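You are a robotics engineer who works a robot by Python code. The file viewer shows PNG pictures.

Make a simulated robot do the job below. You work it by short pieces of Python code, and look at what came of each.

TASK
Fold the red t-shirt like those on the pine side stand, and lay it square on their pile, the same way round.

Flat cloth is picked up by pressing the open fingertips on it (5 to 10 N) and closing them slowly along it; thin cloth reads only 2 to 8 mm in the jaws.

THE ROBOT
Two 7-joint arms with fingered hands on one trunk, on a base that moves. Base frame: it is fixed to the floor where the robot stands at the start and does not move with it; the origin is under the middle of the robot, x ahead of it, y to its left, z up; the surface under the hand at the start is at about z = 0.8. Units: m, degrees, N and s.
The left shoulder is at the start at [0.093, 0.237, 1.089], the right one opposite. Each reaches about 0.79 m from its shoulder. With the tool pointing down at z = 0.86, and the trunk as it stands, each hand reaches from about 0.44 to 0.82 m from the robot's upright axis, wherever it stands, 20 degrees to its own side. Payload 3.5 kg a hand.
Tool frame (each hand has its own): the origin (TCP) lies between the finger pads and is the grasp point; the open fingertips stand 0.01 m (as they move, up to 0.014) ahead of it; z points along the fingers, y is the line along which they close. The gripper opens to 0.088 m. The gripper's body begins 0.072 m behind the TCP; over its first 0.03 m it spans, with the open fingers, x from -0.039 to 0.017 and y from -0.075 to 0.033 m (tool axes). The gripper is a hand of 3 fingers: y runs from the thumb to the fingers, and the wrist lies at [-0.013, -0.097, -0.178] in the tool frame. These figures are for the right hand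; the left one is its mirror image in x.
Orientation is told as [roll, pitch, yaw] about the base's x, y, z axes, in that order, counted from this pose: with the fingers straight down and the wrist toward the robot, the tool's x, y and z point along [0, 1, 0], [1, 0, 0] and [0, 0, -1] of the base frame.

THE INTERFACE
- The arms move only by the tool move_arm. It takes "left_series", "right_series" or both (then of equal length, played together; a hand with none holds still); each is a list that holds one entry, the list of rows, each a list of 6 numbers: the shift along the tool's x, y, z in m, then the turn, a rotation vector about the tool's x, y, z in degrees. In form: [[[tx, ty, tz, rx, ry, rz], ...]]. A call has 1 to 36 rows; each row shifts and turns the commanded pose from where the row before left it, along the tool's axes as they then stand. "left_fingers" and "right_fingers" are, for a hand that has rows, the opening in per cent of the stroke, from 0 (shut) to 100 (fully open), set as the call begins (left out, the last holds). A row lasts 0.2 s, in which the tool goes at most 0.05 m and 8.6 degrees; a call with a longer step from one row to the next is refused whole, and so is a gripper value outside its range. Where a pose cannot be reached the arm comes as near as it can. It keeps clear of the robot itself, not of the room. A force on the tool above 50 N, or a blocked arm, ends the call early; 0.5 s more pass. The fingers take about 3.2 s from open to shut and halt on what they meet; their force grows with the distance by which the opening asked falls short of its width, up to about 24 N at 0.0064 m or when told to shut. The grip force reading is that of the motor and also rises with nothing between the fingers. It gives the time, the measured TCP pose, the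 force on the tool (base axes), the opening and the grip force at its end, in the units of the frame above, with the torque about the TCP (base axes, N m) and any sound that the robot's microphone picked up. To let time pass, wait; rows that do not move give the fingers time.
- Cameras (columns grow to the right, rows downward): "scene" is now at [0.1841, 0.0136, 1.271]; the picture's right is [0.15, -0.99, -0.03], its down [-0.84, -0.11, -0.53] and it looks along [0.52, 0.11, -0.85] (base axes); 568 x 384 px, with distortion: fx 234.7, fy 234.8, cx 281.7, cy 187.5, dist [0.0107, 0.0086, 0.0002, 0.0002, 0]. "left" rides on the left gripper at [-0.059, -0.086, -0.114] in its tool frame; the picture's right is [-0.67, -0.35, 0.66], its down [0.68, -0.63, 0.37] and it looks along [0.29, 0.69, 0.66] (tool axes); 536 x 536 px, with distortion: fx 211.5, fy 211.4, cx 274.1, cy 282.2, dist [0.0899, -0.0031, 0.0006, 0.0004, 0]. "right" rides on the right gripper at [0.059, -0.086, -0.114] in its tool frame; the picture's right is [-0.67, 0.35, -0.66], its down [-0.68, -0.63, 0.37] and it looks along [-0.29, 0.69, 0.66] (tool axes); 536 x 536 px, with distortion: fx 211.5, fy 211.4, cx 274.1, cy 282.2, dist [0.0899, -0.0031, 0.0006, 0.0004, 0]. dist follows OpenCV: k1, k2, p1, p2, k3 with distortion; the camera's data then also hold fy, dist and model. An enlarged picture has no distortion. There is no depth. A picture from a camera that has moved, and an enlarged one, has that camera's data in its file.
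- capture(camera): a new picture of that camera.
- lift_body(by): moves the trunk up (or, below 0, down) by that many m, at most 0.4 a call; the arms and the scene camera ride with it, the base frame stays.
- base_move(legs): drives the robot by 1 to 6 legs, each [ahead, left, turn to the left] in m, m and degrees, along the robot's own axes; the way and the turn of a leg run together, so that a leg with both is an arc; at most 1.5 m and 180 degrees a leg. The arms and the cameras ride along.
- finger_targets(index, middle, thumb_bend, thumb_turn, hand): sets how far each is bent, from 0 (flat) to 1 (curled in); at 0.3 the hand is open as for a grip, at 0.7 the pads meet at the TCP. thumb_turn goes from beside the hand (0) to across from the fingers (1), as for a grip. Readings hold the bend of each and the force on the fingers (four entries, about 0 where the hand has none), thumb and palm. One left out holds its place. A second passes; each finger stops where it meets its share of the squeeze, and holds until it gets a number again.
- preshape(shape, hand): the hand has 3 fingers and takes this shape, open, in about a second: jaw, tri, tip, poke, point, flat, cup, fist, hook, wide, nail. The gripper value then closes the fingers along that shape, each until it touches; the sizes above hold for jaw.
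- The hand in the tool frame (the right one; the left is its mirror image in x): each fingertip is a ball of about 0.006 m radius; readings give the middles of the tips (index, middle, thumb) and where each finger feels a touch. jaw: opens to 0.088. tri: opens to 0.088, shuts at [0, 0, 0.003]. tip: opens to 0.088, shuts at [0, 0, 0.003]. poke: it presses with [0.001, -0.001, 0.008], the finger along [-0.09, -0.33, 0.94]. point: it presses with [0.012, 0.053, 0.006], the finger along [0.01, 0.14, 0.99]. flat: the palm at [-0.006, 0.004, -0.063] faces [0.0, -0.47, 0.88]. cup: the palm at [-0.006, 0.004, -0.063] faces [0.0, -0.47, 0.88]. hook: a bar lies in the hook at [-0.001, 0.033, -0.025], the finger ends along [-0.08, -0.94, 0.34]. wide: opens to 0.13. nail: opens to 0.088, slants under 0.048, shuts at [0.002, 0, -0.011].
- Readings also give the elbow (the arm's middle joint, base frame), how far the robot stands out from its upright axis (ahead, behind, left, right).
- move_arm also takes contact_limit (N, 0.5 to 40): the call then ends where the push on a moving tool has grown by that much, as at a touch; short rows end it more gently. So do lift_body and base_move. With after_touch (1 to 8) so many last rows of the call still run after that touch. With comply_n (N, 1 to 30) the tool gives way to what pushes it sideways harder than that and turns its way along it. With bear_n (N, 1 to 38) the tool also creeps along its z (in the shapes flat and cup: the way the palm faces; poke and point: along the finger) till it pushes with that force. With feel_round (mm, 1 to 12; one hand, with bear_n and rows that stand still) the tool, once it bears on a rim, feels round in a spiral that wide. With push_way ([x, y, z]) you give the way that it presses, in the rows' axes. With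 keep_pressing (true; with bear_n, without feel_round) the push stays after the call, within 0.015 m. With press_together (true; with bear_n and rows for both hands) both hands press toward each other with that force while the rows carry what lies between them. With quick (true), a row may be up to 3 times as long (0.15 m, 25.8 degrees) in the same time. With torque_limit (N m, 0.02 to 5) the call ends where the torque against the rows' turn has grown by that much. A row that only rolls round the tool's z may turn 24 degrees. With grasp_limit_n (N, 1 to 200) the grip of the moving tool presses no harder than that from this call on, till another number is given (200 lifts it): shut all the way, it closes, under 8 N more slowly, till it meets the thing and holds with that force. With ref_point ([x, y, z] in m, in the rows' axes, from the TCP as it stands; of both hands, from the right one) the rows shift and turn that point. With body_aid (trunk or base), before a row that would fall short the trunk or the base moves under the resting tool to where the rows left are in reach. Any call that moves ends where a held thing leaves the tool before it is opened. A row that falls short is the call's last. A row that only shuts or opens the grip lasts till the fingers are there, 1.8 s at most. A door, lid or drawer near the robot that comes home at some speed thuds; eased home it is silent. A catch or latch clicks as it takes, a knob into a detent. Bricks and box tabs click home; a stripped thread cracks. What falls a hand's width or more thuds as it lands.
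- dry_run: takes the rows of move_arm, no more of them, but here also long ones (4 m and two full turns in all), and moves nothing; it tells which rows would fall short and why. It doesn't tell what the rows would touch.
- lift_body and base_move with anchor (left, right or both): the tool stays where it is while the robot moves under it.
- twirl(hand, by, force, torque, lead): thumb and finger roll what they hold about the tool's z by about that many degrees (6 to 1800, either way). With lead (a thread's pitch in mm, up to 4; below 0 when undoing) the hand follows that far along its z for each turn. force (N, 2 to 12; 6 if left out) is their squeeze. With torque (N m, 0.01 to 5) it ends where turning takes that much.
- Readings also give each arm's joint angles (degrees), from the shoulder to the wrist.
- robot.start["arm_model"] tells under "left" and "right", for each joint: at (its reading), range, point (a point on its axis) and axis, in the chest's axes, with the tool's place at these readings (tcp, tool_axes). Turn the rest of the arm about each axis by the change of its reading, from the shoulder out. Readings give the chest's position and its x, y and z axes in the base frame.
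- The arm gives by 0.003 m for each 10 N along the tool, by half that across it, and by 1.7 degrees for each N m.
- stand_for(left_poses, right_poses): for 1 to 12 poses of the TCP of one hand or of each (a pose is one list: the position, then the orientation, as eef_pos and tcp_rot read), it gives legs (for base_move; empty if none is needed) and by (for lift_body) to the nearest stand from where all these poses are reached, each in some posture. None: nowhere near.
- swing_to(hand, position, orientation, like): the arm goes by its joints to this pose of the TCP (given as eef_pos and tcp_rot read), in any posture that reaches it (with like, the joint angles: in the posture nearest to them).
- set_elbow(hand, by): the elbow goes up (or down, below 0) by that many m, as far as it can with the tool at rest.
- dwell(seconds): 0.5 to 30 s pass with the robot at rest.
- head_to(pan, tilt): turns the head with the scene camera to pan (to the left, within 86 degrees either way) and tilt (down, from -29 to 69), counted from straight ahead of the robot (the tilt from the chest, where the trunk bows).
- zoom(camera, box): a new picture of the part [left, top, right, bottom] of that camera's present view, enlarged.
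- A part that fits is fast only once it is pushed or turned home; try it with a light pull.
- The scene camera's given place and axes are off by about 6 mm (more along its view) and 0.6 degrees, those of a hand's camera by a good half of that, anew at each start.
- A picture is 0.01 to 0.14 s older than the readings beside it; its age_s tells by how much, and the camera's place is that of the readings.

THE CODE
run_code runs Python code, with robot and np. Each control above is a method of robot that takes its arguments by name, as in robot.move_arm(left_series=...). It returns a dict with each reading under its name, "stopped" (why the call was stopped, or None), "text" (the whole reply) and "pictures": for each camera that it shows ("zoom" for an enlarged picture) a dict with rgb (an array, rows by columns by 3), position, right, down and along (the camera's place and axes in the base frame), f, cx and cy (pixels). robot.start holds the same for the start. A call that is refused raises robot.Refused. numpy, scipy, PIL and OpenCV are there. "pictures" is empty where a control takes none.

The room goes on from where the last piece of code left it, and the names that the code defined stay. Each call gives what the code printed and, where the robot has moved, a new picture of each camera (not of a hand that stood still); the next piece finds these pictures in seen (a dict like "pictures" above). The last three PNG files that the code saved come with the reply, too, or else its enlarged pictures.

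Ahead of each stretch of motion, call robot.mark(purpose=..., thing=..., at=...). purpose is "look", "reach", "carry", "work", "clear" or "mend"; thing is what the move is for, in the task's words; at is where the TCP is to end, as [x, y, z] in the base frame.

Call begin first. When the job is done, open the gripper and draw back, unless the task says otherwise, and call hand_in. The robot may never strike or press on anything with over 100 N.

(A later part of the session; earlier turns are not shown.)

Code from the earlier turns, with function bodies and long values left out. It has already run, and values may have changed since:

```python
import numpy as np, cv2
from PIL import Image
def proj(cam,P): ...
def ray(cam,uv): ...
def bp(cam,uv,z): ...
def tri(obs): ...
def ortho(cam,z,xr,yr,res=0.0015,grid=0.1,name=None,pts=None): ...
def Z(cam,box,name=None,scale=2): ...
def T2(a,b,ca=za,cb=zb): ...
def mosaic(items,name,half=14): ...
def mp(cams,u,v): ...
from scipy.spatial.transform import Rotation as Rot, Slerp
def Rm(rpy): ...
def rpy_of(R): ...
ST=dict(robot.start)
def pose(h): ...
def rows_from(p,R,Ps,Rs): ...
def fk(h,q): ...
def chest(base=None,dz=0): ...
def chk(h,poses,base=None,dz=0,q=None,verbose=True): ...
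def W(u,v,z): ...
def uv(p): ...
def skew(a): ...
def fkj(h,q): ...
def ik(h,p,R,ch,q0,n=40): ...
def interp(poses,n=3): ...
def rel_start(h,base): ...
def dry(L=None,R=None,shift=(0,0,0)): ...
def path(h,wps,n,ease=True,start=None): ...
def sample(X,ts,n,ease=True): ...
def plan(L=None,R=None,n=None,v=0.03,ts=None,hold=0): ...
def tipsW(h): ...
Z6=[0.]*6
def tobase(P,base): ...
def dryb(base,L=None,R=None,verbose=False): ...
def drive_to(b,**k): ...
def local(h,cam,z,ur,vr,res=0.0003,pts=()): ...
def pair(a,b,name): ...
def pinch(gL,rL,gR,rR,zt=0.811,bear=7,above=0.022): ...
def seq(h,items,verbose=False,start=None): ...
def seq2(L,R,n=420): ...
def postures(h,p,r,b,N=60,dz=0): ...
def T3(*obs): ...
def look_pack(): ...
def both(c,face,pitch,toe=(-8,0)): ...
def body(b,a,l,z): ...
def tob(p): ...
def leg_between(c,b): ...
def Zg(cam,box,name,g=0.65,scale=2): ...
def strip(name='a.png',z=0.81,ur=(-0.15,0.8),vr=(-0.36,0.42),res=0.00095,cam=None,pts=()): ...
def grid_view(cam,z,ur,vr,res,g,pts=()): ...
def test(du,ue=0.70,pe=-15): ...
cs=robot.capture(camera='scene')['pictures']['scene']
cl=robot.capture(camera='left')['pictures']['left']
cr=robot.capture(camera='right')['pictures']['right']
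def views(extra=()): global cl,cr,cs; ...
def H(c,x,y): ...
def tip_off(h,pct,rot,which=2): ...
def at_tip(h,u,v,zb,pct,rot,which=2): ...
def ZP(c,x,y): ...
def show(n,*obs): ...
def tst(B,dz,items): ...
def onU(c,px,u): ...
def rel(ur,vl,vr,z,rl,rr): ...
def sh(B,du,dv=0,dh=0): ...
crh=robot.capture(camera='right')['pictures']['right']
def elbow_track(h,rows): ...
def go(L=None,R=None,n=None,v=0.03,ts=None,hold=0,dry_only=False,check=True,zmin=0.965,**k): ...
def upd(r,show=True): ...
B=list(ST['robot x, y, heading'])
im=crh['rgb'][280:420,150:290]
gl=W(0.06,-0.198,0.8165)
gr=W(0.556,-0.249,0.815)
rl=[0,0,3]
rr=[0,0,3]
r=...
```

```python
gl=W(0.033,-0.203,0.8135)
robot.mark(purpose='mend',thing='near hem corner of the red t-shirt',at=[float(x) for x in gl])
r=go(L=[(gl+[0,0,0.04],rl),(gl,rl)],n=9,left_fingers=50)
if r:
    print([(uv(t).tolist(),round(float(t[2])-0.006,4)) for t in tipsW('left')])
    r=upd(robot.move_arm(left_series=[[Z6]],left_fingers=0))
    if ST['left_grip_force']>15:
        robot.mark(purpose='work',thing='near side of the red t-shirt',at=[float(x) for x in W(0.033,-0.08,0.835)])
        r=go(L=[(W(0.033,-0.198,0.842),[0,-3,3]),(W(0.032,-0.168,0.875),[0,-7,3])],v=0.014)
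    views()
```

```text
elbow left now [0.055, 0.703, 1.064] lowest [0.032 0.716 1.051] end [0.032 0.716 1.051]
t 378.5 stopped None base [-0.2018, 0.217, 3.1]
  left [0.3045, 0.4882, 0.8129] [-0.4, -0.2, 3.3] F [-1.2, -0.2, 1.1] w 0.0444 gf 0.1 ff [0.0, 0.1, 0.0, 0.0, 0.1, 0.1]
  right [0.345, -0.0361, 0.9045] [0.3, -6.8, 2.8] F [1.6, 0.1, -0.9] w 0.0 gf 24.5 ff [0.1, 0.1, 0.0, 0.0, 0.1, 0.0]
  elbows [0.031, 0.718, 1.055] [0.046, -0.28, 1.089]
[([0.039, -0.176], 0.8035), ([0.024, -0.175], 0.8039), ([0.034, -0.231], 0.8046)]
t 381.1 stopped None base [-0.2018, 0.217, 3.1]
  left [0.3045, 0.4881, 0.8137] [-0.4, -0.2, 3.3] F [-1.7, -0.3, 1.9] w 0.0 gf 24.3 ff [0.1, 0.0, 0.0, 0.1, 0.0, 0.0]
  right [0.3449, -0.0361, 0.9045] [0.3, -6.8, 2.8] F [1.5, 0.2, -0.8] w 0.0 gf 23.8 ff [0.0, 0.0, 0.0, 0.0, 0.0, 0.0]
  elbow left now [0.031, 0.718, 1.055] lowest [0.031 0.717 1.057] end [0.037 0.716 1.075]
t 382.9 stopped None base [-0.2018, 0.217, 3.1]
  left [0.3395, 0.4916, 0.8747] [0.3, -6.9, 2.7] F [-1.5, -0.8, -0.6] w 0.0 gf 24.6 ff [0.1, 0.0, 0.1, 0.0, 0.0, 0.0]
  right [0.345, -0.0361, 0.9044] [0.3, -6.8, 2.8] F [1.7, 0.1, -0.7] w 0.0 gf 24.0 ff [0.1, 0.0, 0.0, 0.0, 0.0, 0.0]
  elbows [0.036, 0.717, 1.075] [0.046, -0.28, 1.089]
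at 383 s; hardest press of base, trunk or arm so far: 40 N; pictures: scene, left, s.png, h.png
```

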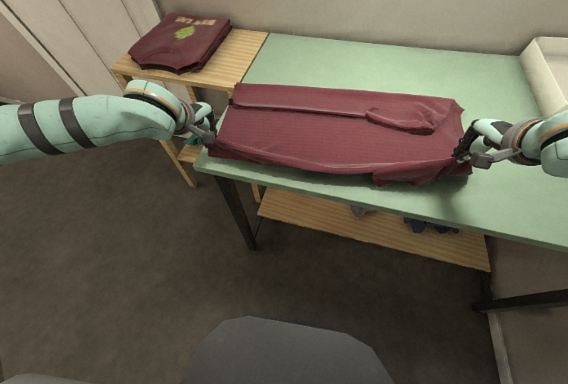

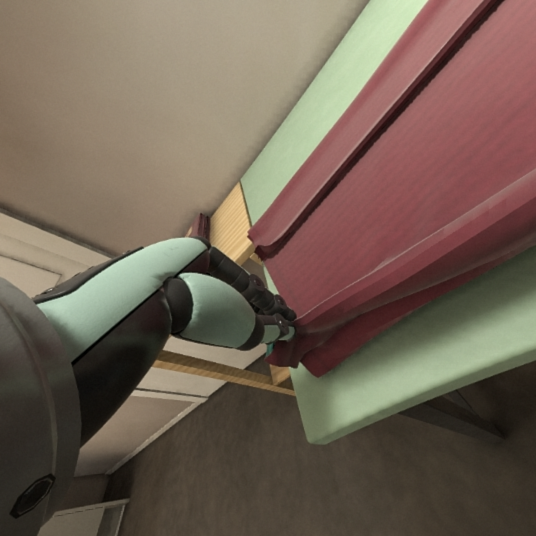

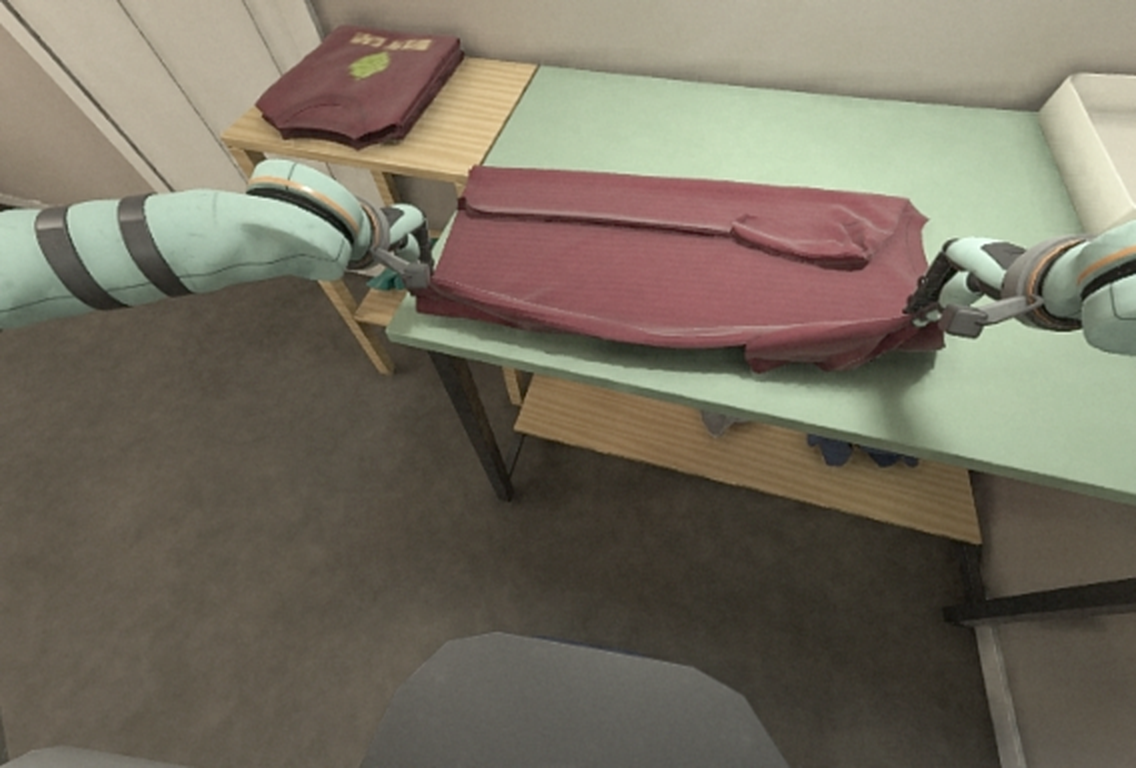

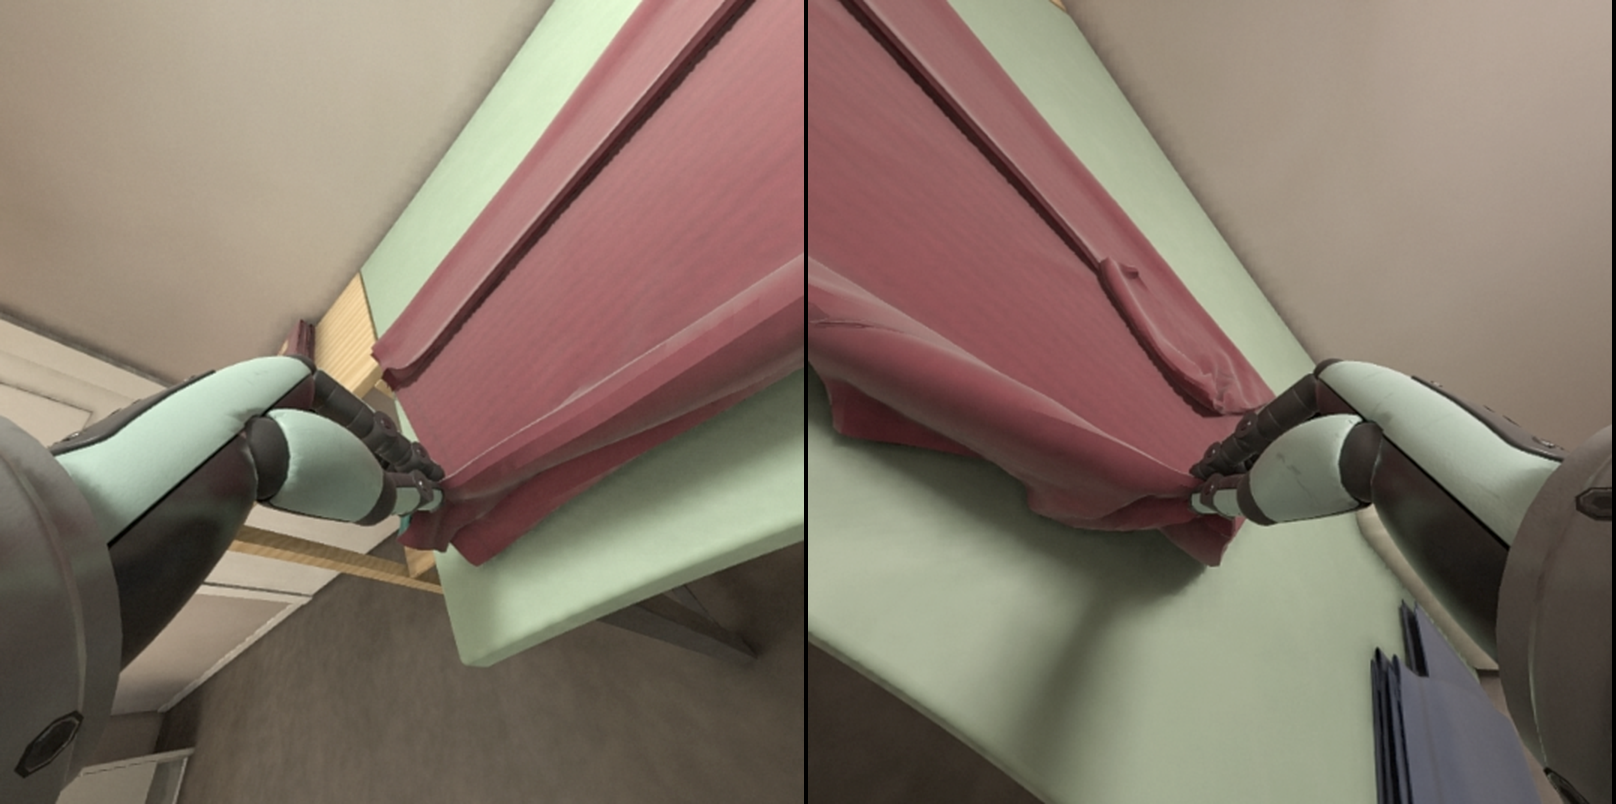

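```python
L=[(W(0.030,-0.135,0.872),[0,-14,3]),(W(0.030,-0.095,0.843),[0,-22,3])]
R=[(W(0.561,-0.13,0.905),[0,-14,3]),(W(0.562,-0.062,0.86),[0,-22,3])]
r=go(L=L,R=R,v=0.014)
views()
pair(grid_view(cl,0.812,(-0.08,0.34),(-0.22,0.17),0.0006,.05),grid_view(cr,0.812,(0.30,0.72),(-0.22,0.17),0.0006,.05),'a.png')
```

```text
elbow left now [0.036, 0.717, 1.075] lowest [0.051 0.698 1.022] end [0.051 0.698 1.022]
  elbow right now [0.046, -0.28, 1.089] lowest [ 0.095 -0.234  1.011] end [ 0.095 -0.234  1.011]
t 386.2 stopped None base [-0.2018, 0.217, 3.1]
  left [0.4122, 0.4979, 0.8426] [-0.2, -22.1, 3.3] F [0.0, 0.7, -0.2] w 0.0 gf 24.2 ff [0.0, 0.1, 0.1, 0.0, 0.0, 0.1]
  right [0.4733, -0.0325, 0.8598] [-0.4, -22.0, 3.4] F [-1.0, 0.9, -0.1] w 0.0 gf 24.1 ff [0.0, 0.0, 0.1, 0.0, 0.1, 0.1]
  elbows [0.049, 0.7, 1.025] [0.093, -0.236, 1.016]
at 386 s; hardest press of base, trunk or arm so far: 40 N; pictures: scene, right, left, s.png, h.png, a.png
```

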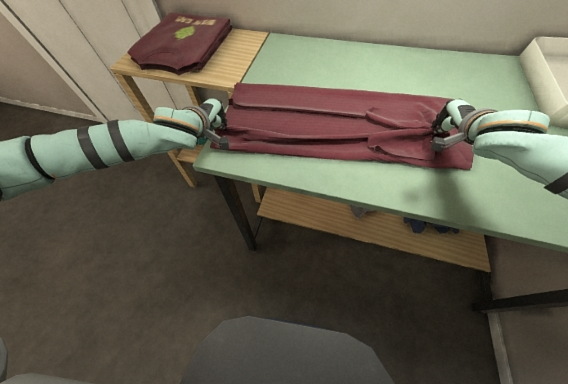

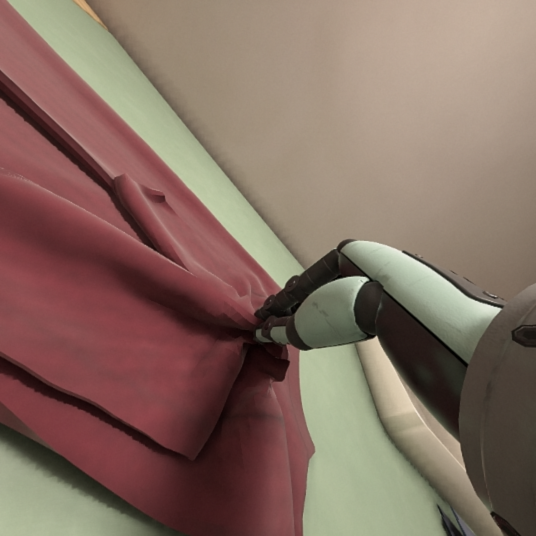

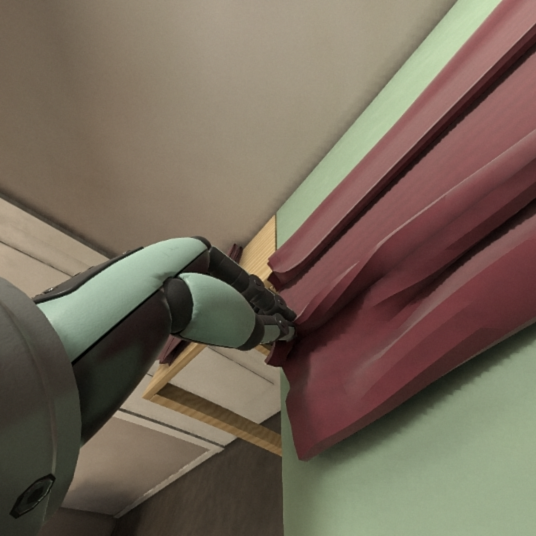

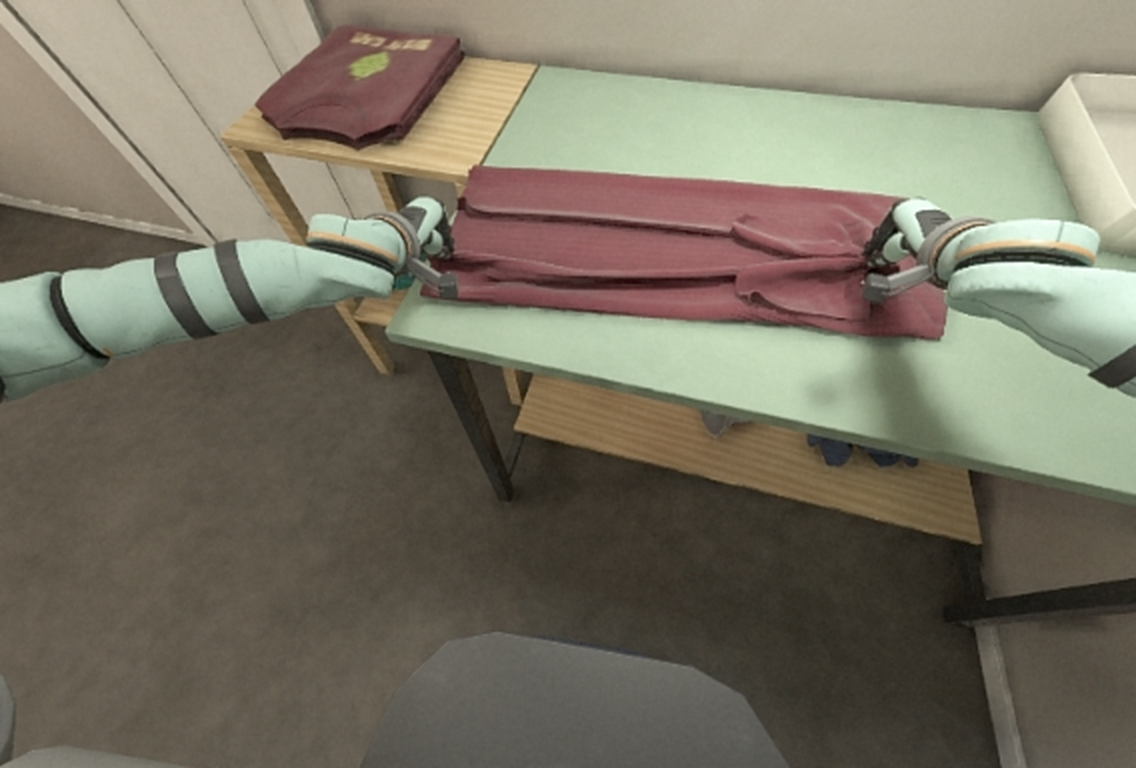

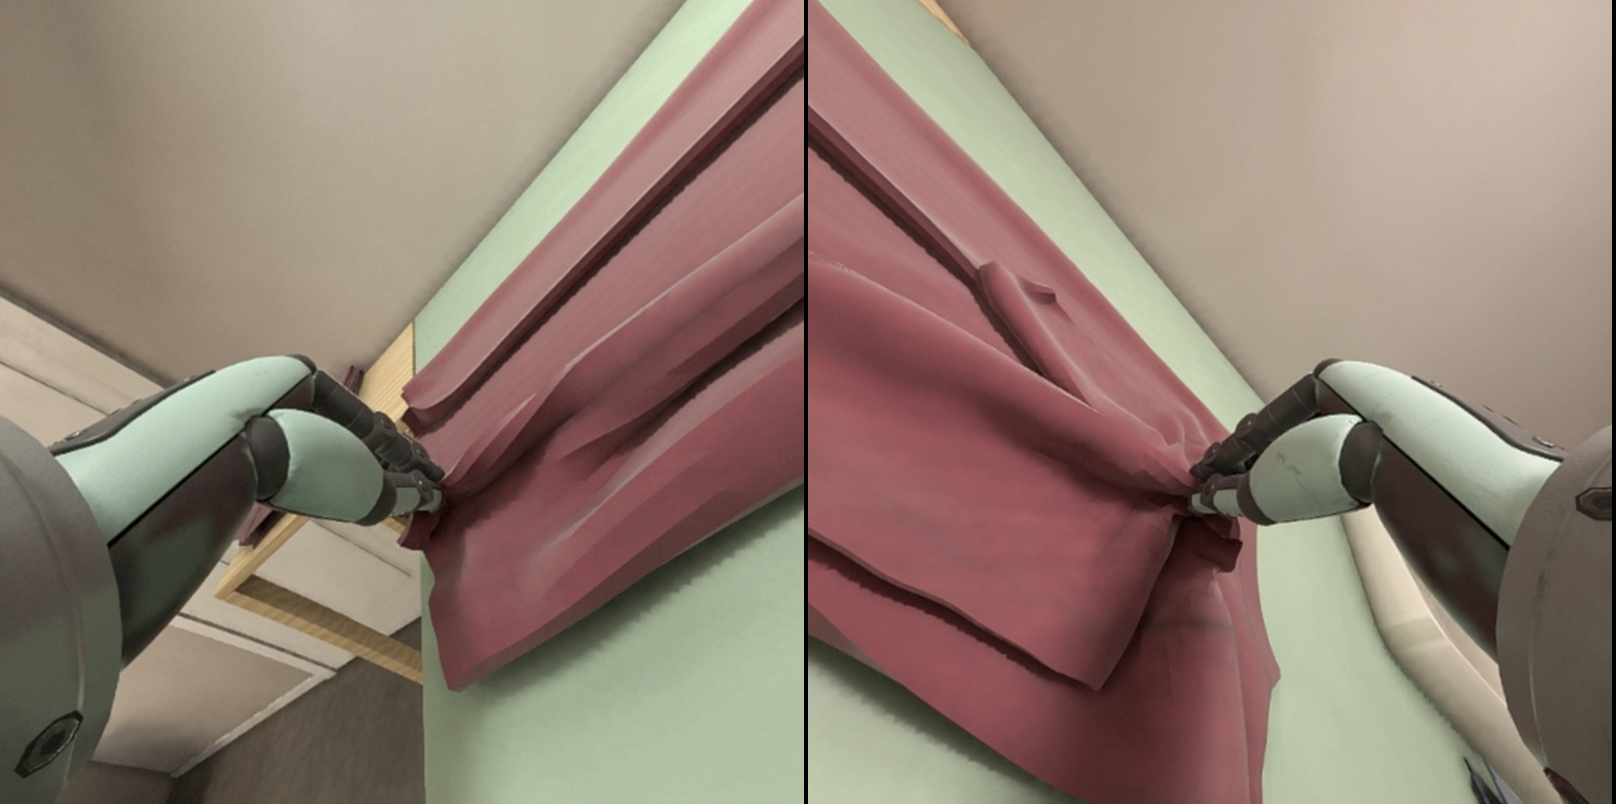

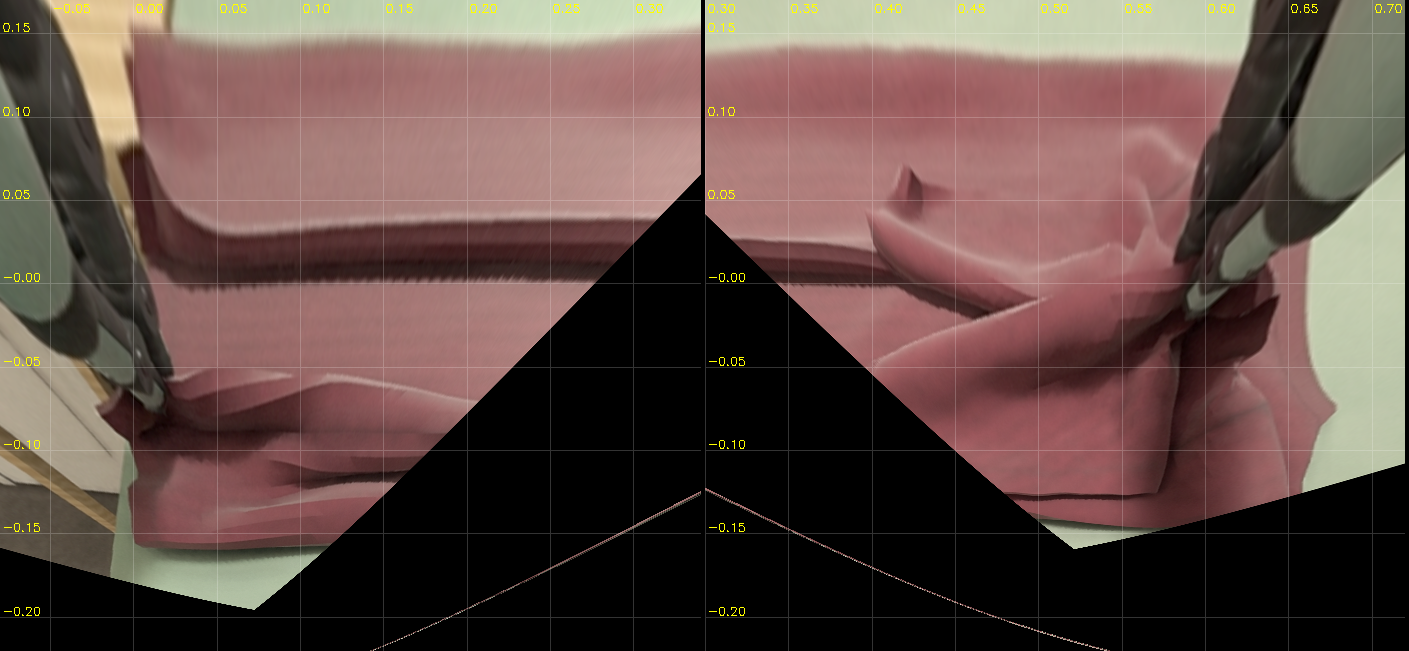

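```python
r=go(L=[(W(0.029,-0.05,0.836),[0,-24,3])],R=[(W(0.563,-0.036,0.852),[0,-24,3])],v=0.012)
views()
strip('a.png',cam=cs,z=0.812,ur=(-0.1,0.8),vr=(-0.25,0.22))
pair(grid_view(cl,0.812,(-0.08,0.34),(-0.22,0.17),0.0006,.05),grid_view(cr,0.812,(0.30,0.72),(-0.22,0.17),0.0006,.05),'b.png')
```

```text
elbow left now [0.049, 0.7, 1.025] lowest [0.073 0.678 1.014] end [0.073 0.678 1.014]
  elbow right now [0.093, -0.236, 1.016] lowest [ 0.107 -0.22   1.003] end [ 0.107 -0.22   1.003]
t 388.1 stopped None base [-0.2018, 0.217, 3.1]
  left [0.4572, 0.5005, 0.8365] [0.2, -23.8, 3.0] F [-1.0, -1.0, -0.9] w 0.0 gf 24.2 ff [0.1, 0.0, 0.0, 0.0, 0.0, 0.0]
  right [0.499, -0.0314, 0.8517] [0.0, -23.8, 2.9] F [-0.8, 0.7, 0.3] w 0.0 gf 24.1 ff [0.0, 0.0, 0.0, 0.1, 0.0, 0.0]
  elbows [0.071, 0.68, 1.014] [0.105, -0.222, 1.004]
at 388 s; hardest press of base, trunk or arm so far: 40 N; pictures: scene, right, left, h.png, a.png, b.png
```

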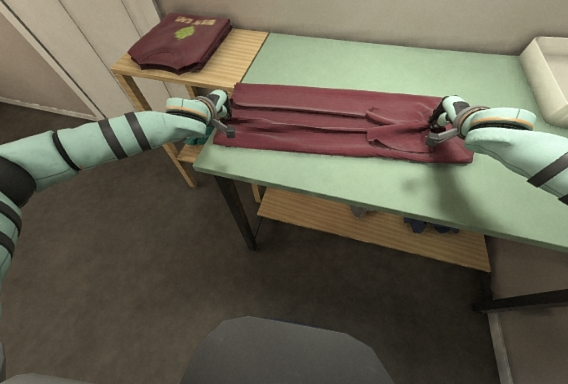

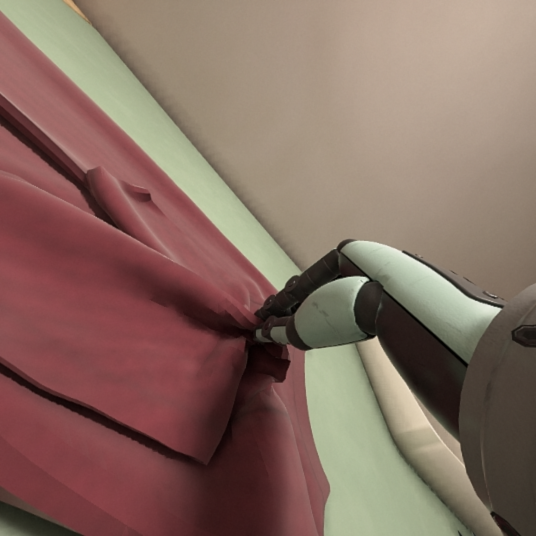

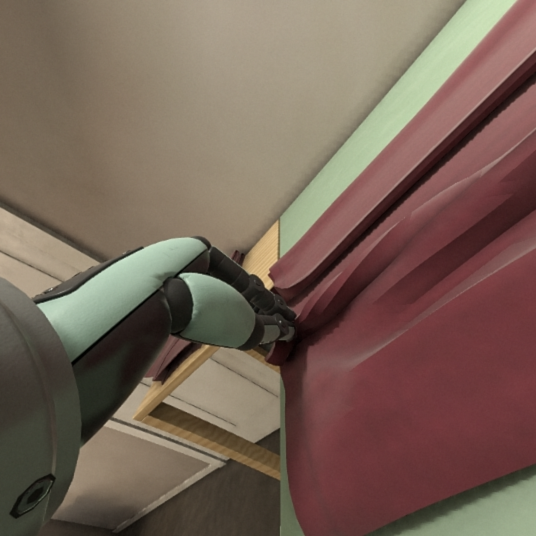

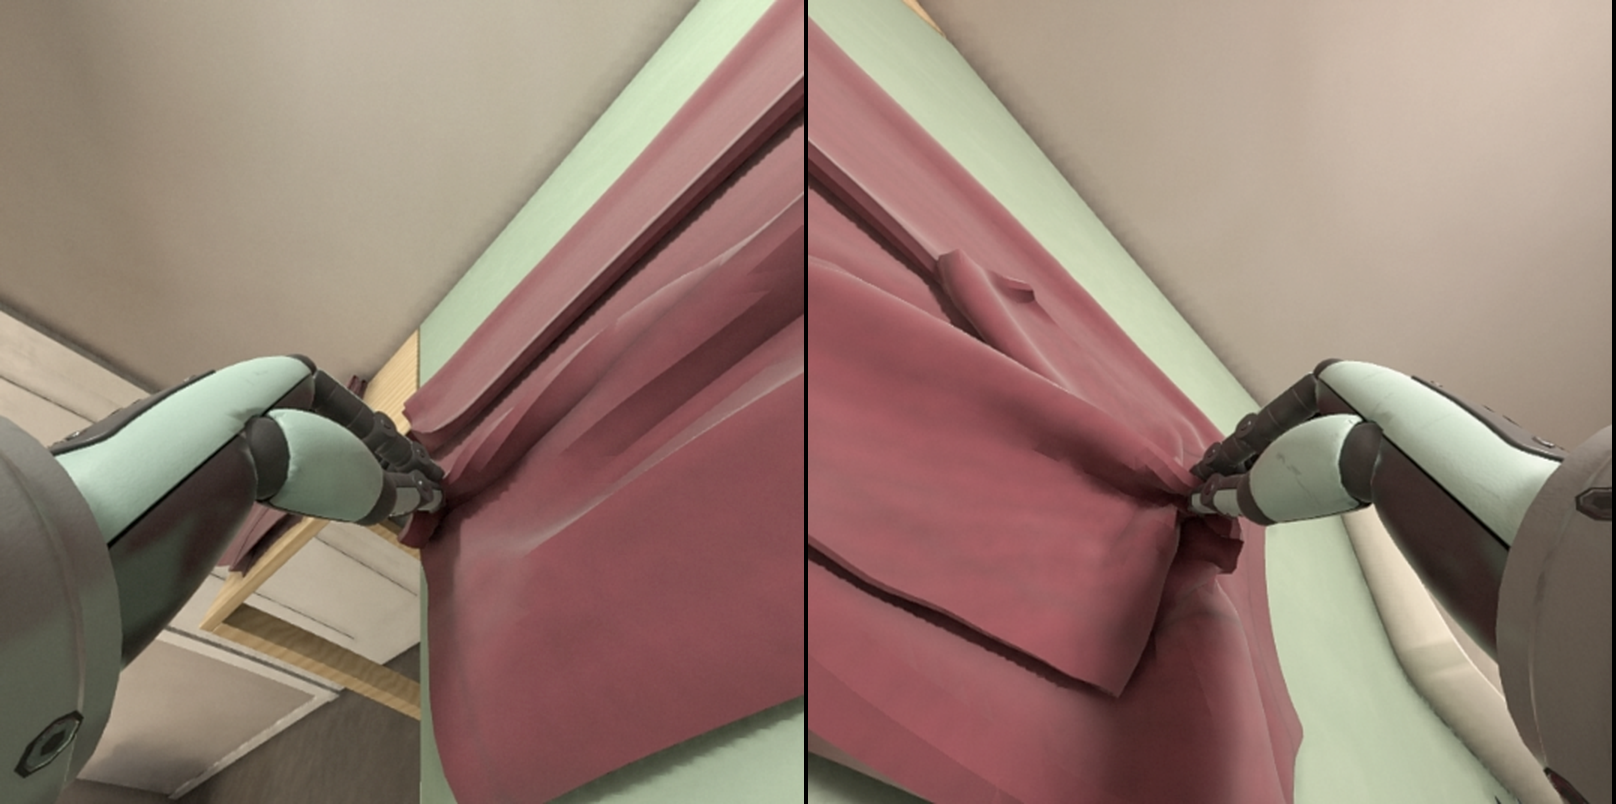

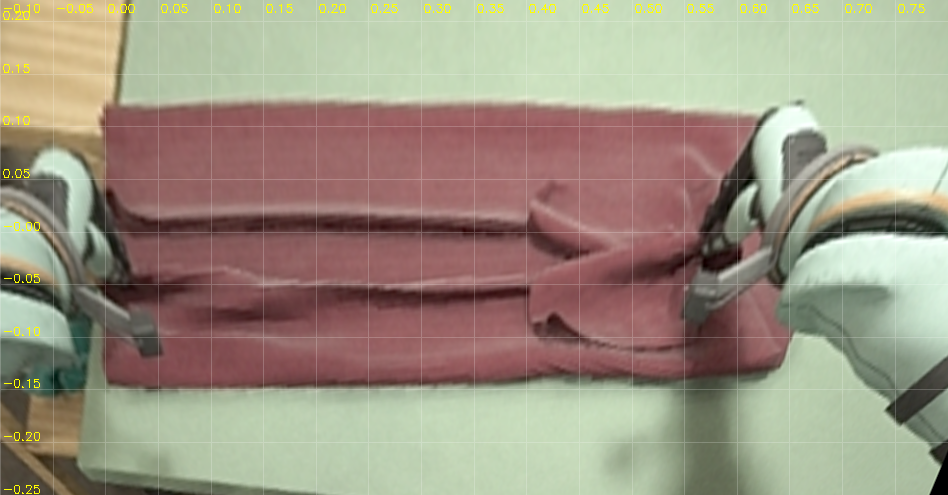

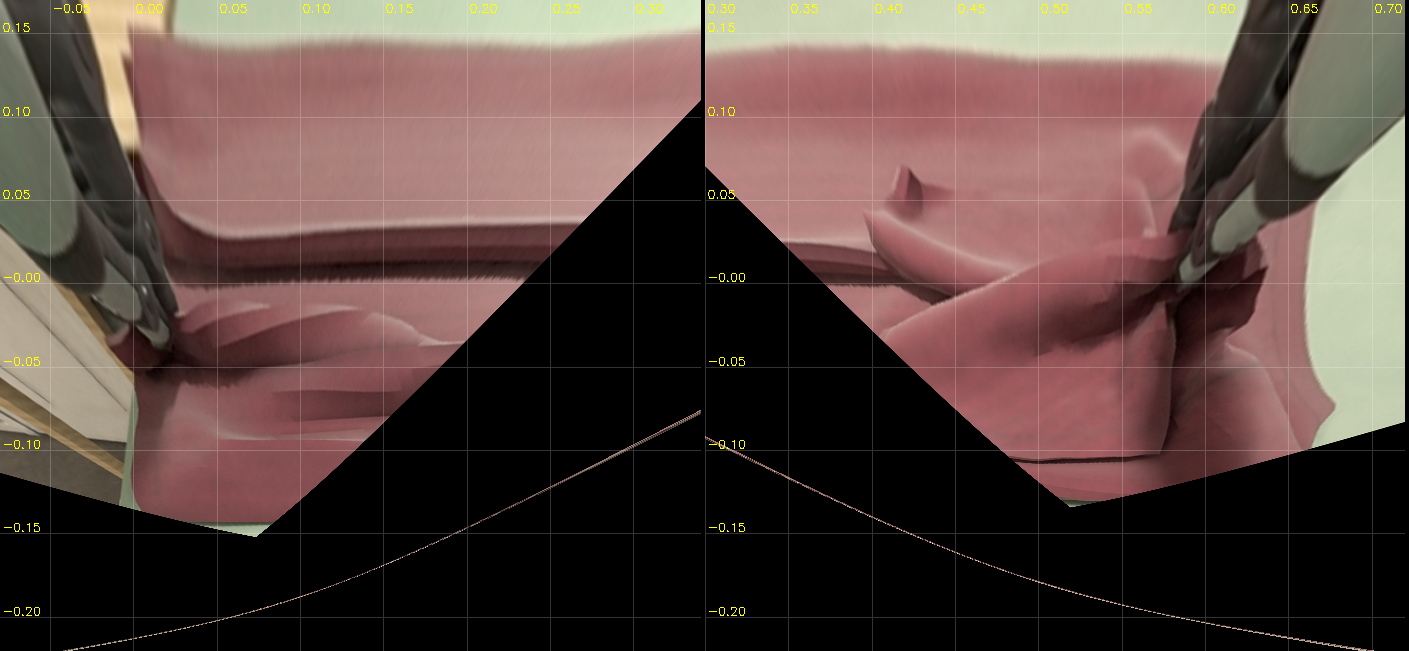

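```python
r=go(L=[(W(0.029,-0.046,0.828),[0,-22,3])],R=[(W(0.563,-0.054,0.837),[0,-20,3])],v=0.01)
if r:
    robot.mark(purpose='clear',thing='near side of the red t-shirt',at=[float(x) for x in W(0.55,-0.06,0.9)])
    r=upd(robot.move_arm(left_series=[[Z6]],right_series=[[Z6]],left_fingers=30,right_fingers=30))
    r=go(L=[(W(0.029,-0.05,0.865),[0,-18,3]),(W(0.08,-0.09,0.90),[0,-10,3])],R=[(W(0.563,-0.058,0.875),[0,-16,3]),(W(0.54,-0.09,0.91),[0,-8,3])],v=0.02)
    views()
    pair(grid_view(cl,0.814,(-0.08,0.40),(-0.22,0.17),0.0006,.05),grid_view(cr,0.816,(0.30,0.72),(-0.22,0.17),0.0006,.05),'a.png')
```

```text
elbow left now [0.071, 0.68, 1.014] lowest [0.078 0.673 1.012] end [0.078 0.673 1.012]
  elbow right now [0.105, -0.222, 1.004] lowest [ 0.106 -0.221  1.003] end [ 0.102 -0.225  1.004]
t 389.3 stopped None base [-0.2018, 0.217, 3.1]
  left [0.4616, 0.5004, 0.8283] [0.1, -22.3, 3.0] F [-0.9, 0.9, 0.6] w 0.0 gf 23.9 ff [0.0, 0.0, 0.0, 0.0, 0.0, 0.1]
  right [0.4811, -0.033, 0.8377] [0.0, -20.2, 3.0] F [0.9, 0.1, 0.6] w 0.0 gf 24.3 ff [0.0, 0.0, 0.0, 0.1, 0.0, 0.1]
  elbows [0.075, 0.675, 1.013] [0.099, -0.228, 1.006]
t 390.5 stopped None base [-0.2018, 0.217, 3.1]
  left [0.4615, 0.5012, 0.8276] [0.1, -22.3, 3.0] F [-0.3, 0.9, 0.2] w 0.0283 gf 0.0 ff [0.0, 0.0, 0.0, 0.0, 0.1, 0.1]
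  right [0.4813, -0.0329, 0.8377] [-0.1, -20.1, 3.0] F [0.9, 0.1, 0.5] w 0.0274 gf 0.0 ff [0.0, 0.0, 0.0, 0.0, 0.1, 0.0]
  elbow left now [0.075, 0.676, 1.012] lowest [0.079 0.675 1.021] end [0.099 0.666 1.068]
  elbow right now [0.099, -0.227, 1.006] lowest [ 0.105 -0.227  1.013] end [ 0.115 -0.228  1.062]
t 392.4 stopped None base [-0.2018, 0.217, 3.1]
  left [0.4197, 0.4468, 0.9006] [-0.1, -10.1, 2.8] F [0.7, 0.9, 0.2] w 0.0281 gf 0.1 ff [0.1, 0.0, 0.0, 0.1, 0.0, 0.1]
  right [0.4434, -0.0122, 0.9099] [0.1, -8.2, 2.9] F [-0.5, -0.1, -0.1] w 0.0278 gf 0.1 ff [0.0, 0.0, 0.0, 0.0, 0.0, 0.0]
  elbows [0.097, 0.668, 1.071] [0.112, -0.231, 1.062]
at 392 s; hardest press of base, trunk or arm so far: 40 N; pictures: scene, right, left, s.png, h.png, a.png
```

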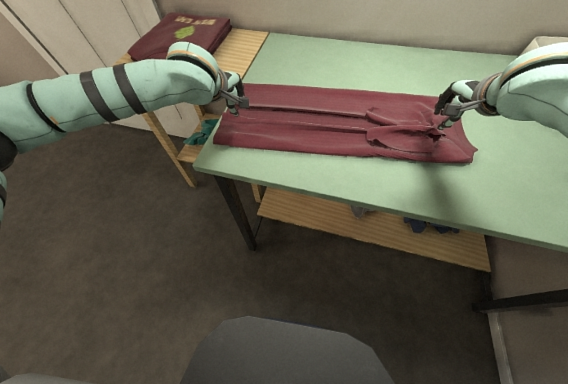

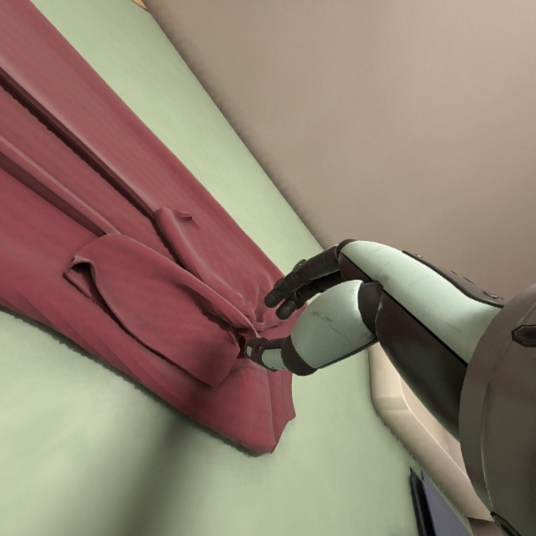

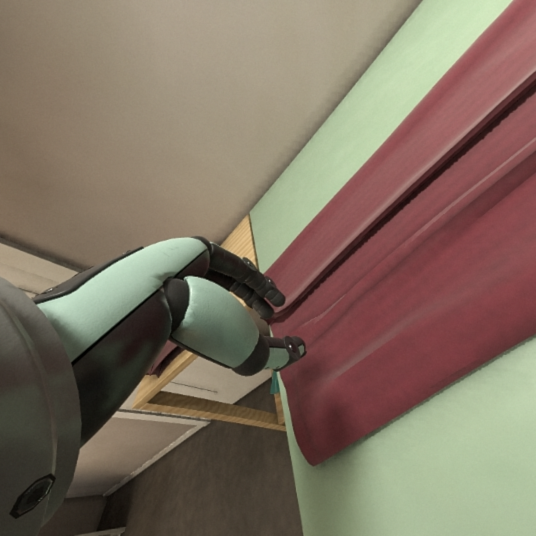

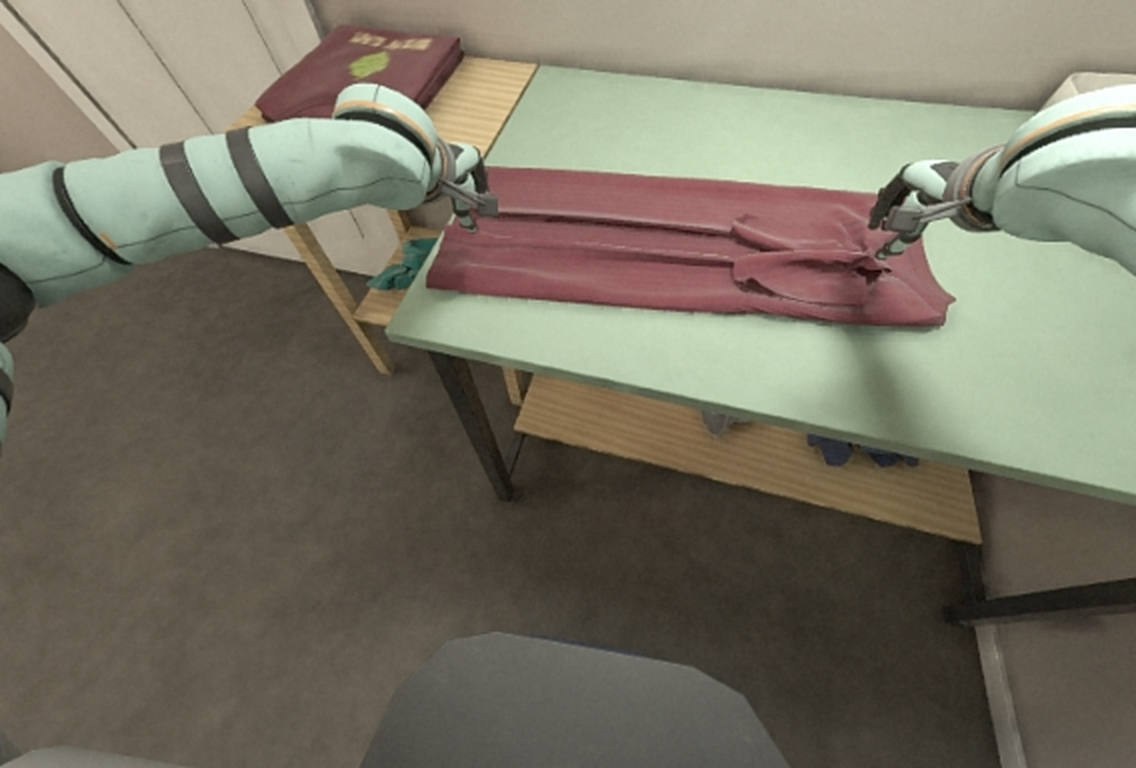

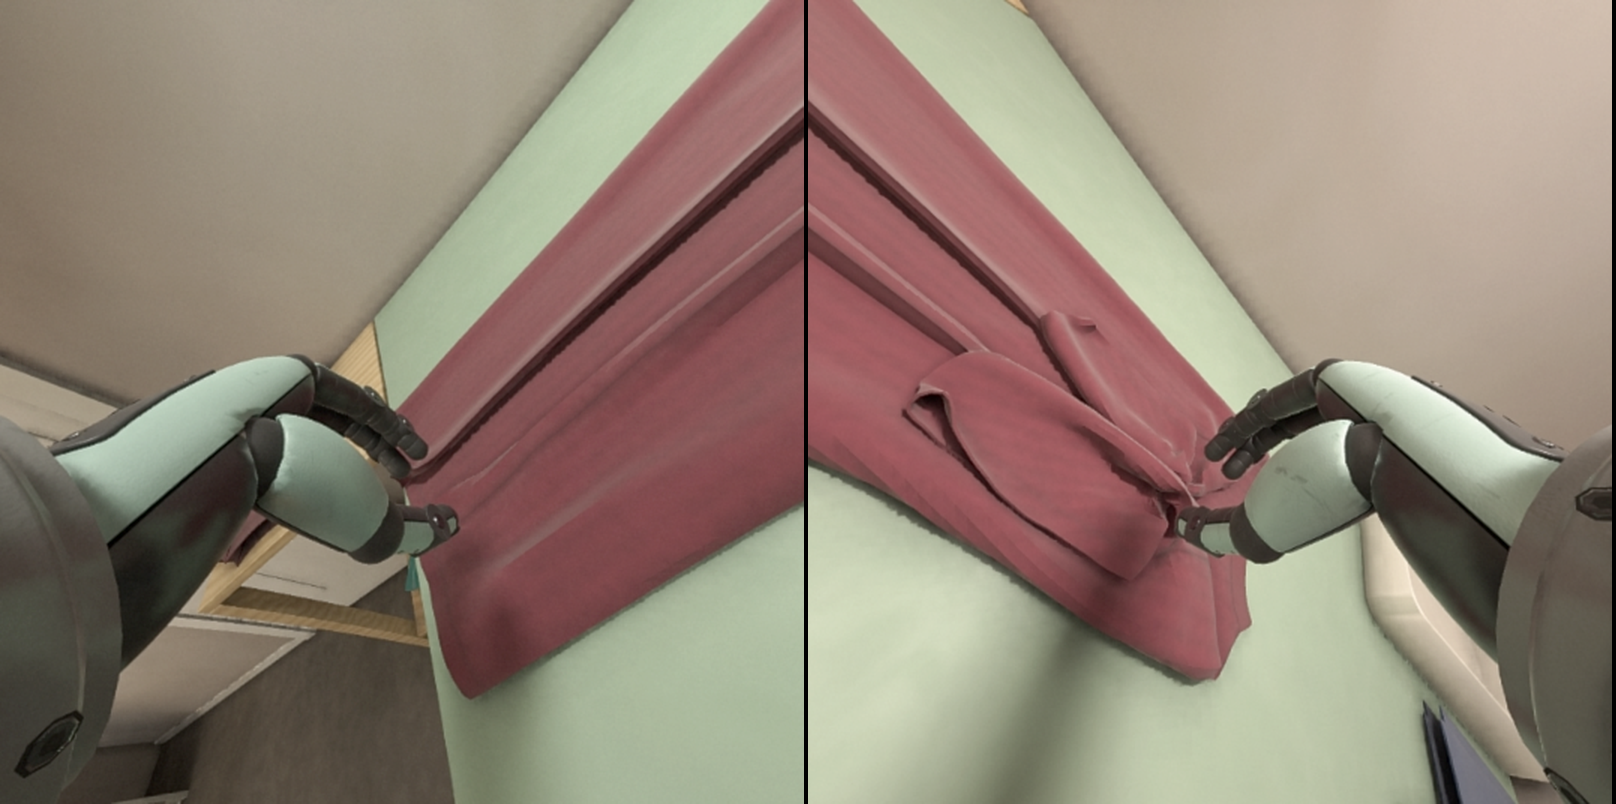

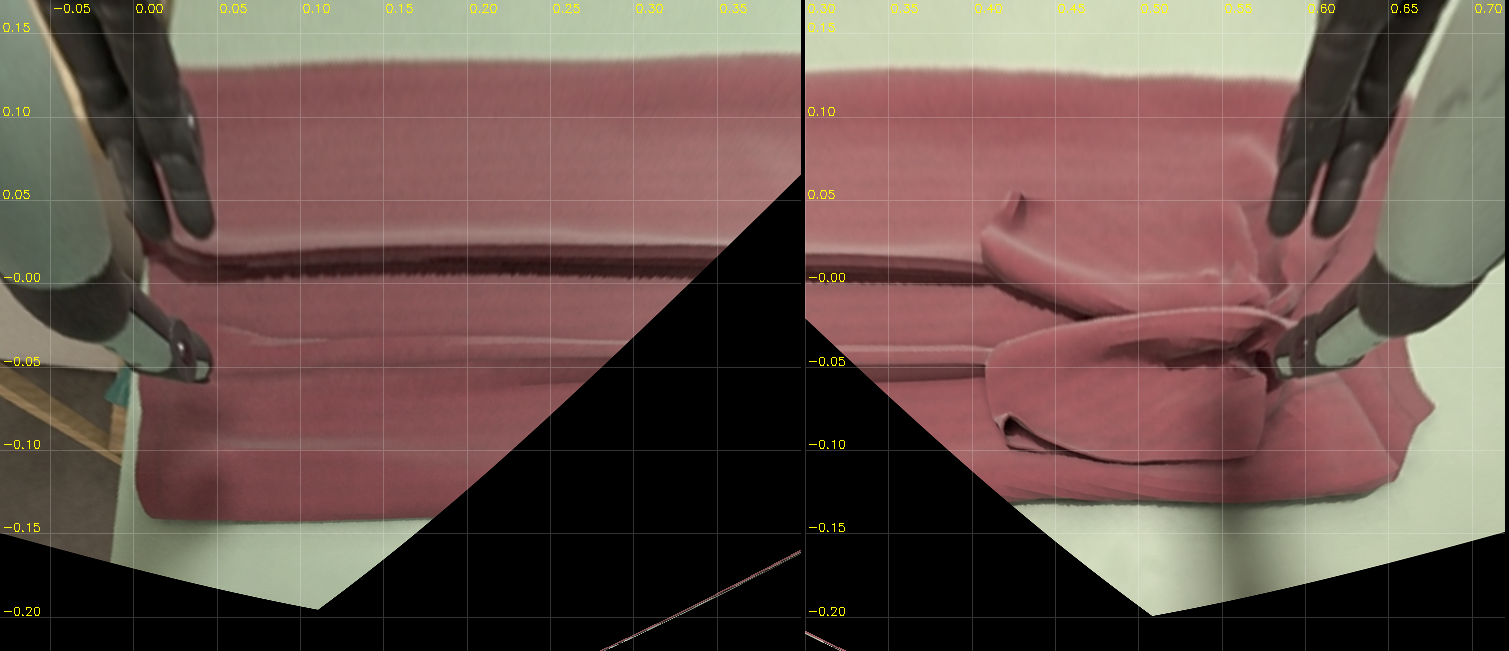

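```python
def st(u,v,h): p=W(u,v,0);return [p[0],p[1],h]
BH=st(-0.14,-0.56,-40);BE=st(0.24,-0.56,-40);print(np.round(BH,3),np.round(BE,3))
yl,yr=-8,-12
L=[(BH,W(0.04,0.105,0.89),[0,-3,yl]),(BH,W(0.03,0.112,0.814),[0,0,yl]),(BH,W(0.16,0.11,0.96),[0,-5,yl-5]),(BE,W(0.56,0.105,0.94),[0,-5,yl-5]),(BE,W(0.625,0.10,0.85),[-15,-8,yl-5]),(BE,W(0.62,0.095,0.90),[0,-3,-60]),(BE,W(0.62,0.09,0.815),[0,0,-80])]
R=[(BH,W(0.04,-0.115,0.89),[0,0,yr]),(BH,W(0.03,-0.123,0.814),[0,0,yr]),(BH,W(0.16,-0.12,0.96),[0,0,yr-5]),(BE,W(0.56,-0.115,0.94),[0,0,yr-5]),(BE,W(0.625,-0.11,0.85),[-15,0,yr-5]),(BE,W(0.62,-0.10,0.90),[0,0,-60]),(BE,W(0.62,-0.095,0.815),[0,0,-85])]
print(seq2(L,R))
def elb_seq(h,items,n=6):
    q=np.array(ST[h+'_joint angles'],float);p0,R0=pose(h);ch=chest();out=[]
    for b,p,r in items:
        (p1,r1),=tobase([(p,r)],b);R1=Rm(r1);sl=Slerp([0,1],Rot.from_matrix([R0,R1]));zs=[]
        for t in np.linspace(0,1,n+1)[1:]:
            q,ep,er,pts=ik(h,p0+(p1-p0)*t,sl(t).as_matrix(),ch,q);zs.append(pts[3][2])
        p0,R0=p1,R1;out.append((round(float(min(zs)),3),round(float(ep)),np.round(q).astype(int).tolist()))
    return out
for h,it in (('left',L),('right',R)):
    for o in elb_seq(h,it): print(h,o)
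```

```text
[ -0.061   0.643 -40.   ] [ -0.041   0.263 -40.   ]
every row is in reach
left (1.072, 0, [77, 71, -64, 101, 77, -95, 113])
left (1.053, 0, [70, 68, -66, 95, 69, -85, 109])
left (1.06, 0, [90, 52, -63, 77, 79, -98, 102])
left (1.091, 0, [90, 48, -65, 74, 76, -96, 102])
left (1.033, 0, [82, 39, -66, 64, 56, -69, 104])
left (1.04, 0, [88, 43, -63, 55, 90, -61, 29])
left (1.028, 0, [83, 30, -54, 31, 105, -61, -16])
right (1.036, 0, [92, 11, -68, 94, 75, -102, 102])
right (0.994, 0, [85, 8, -74, 92, 64, -96, 103])
right (1.008, 0, [95, 27, -60, 96, 85, -102, 94])
right (1.063, 0, [91, 27, -60, 94, 82, -99, 89])
right (1.028, 0, [86, 25, -69, 85, 67, -94, 79])
right (1.03, 0, [92, 18, -63, 76, 82, -121, 130])
right (1.018, 0, [89, 5, -68, 53, 80, -123, 150])
at 392 s; hardest press of base, trunk or arm so far: 40 N; pictures: scene
```

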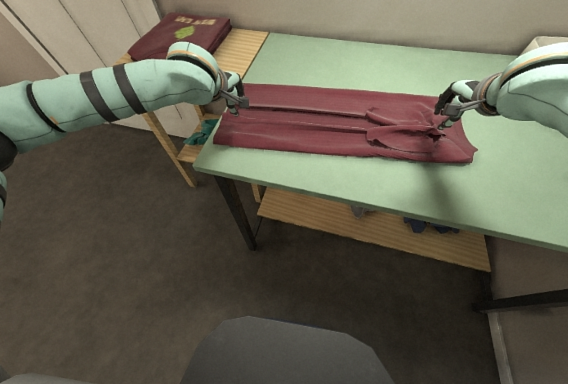

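```python
cr_sh=cr;cs_strip=cs
gl=W(0.04,0.105,0.885);gr=W(0.04,-0.115,0.885)
robot.mark(purpose='reach',thing='hem of the red t-shirt',at=[float(x) for x in gl])
r=drive_to(BH)
if not r['stopped']:
    r=go(L=[(gl,[0,-3,yl])],R=[(gr,[0,0,yr])],v=0.04,left_fingers=52,right_fingers=52)
    views()
    pair(grid_view(cl,0.814,(-0.08,0.34),(-0.2,0.22),0.0006,.05),grid_view(cr,0.814,(-0.08,0.34),(-0.2,0.22),0.0006,.05),'a.png')
```

```text
leg [-1.00e-03  4.59e-01 -4.31e+01]
t 395.3 stopped None base [-0.0577, 0.6404, -40.5]
  left [0.5487, 0.3789, 0.9007] [-0.1, -10.1, -40.8] F [0.4, 1.0, 0.0] w 0.0281 gf 0.0 ff [0.0, 0.1, 0.0, 0.0, 0.0, 0.0]
  right [0.2497, 0.0292, 0.9091] [0.2, -8.2, -40.6] F [-0.6, 0.5, 0.9] w 0.0278 gf 0.1 ff [0.0, 0.0, 0.1, 0.0, 0.0, 0.0]
  elbow left now [0.468, 0.763, 1.071] lowest [0.467 0.761 1.07 ] end [0.463 0.807 1.087]
  elbow right now [-0.14, 0.1, 1.062] lowest [0.065 0.185 1.033] end [0.125 0.265 1.035]
t 399.1 stopped None base [-0.0578, 0.6405, -40.5]
  left [0.6127, 0.4993, 0.8847] [0.1, -2.9, -8.1] F [-0.5, 0.4, 0.0] w 0.0446 gf 0.0 ff [0.0, 0.0, 0.0, 0.1, 0.0, 0.1]
  right [0.3934, 0.4872, 0.8855] [0.0, 0.0, -11.9] F [0.0, -0.4, -0.2] w 0.0444 gf 0.0 ff [0.1, 0.1, 0.1, 0.0, 0.1, 0.0]
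  elbows [0.464, 0.811, 1.0859] [0.124, 0.265, 1.035]
at 399 s; hardest press of base, trunk or arm so far: 40 N; pictures: scene, right, left, s.png, h.png, a.png
```

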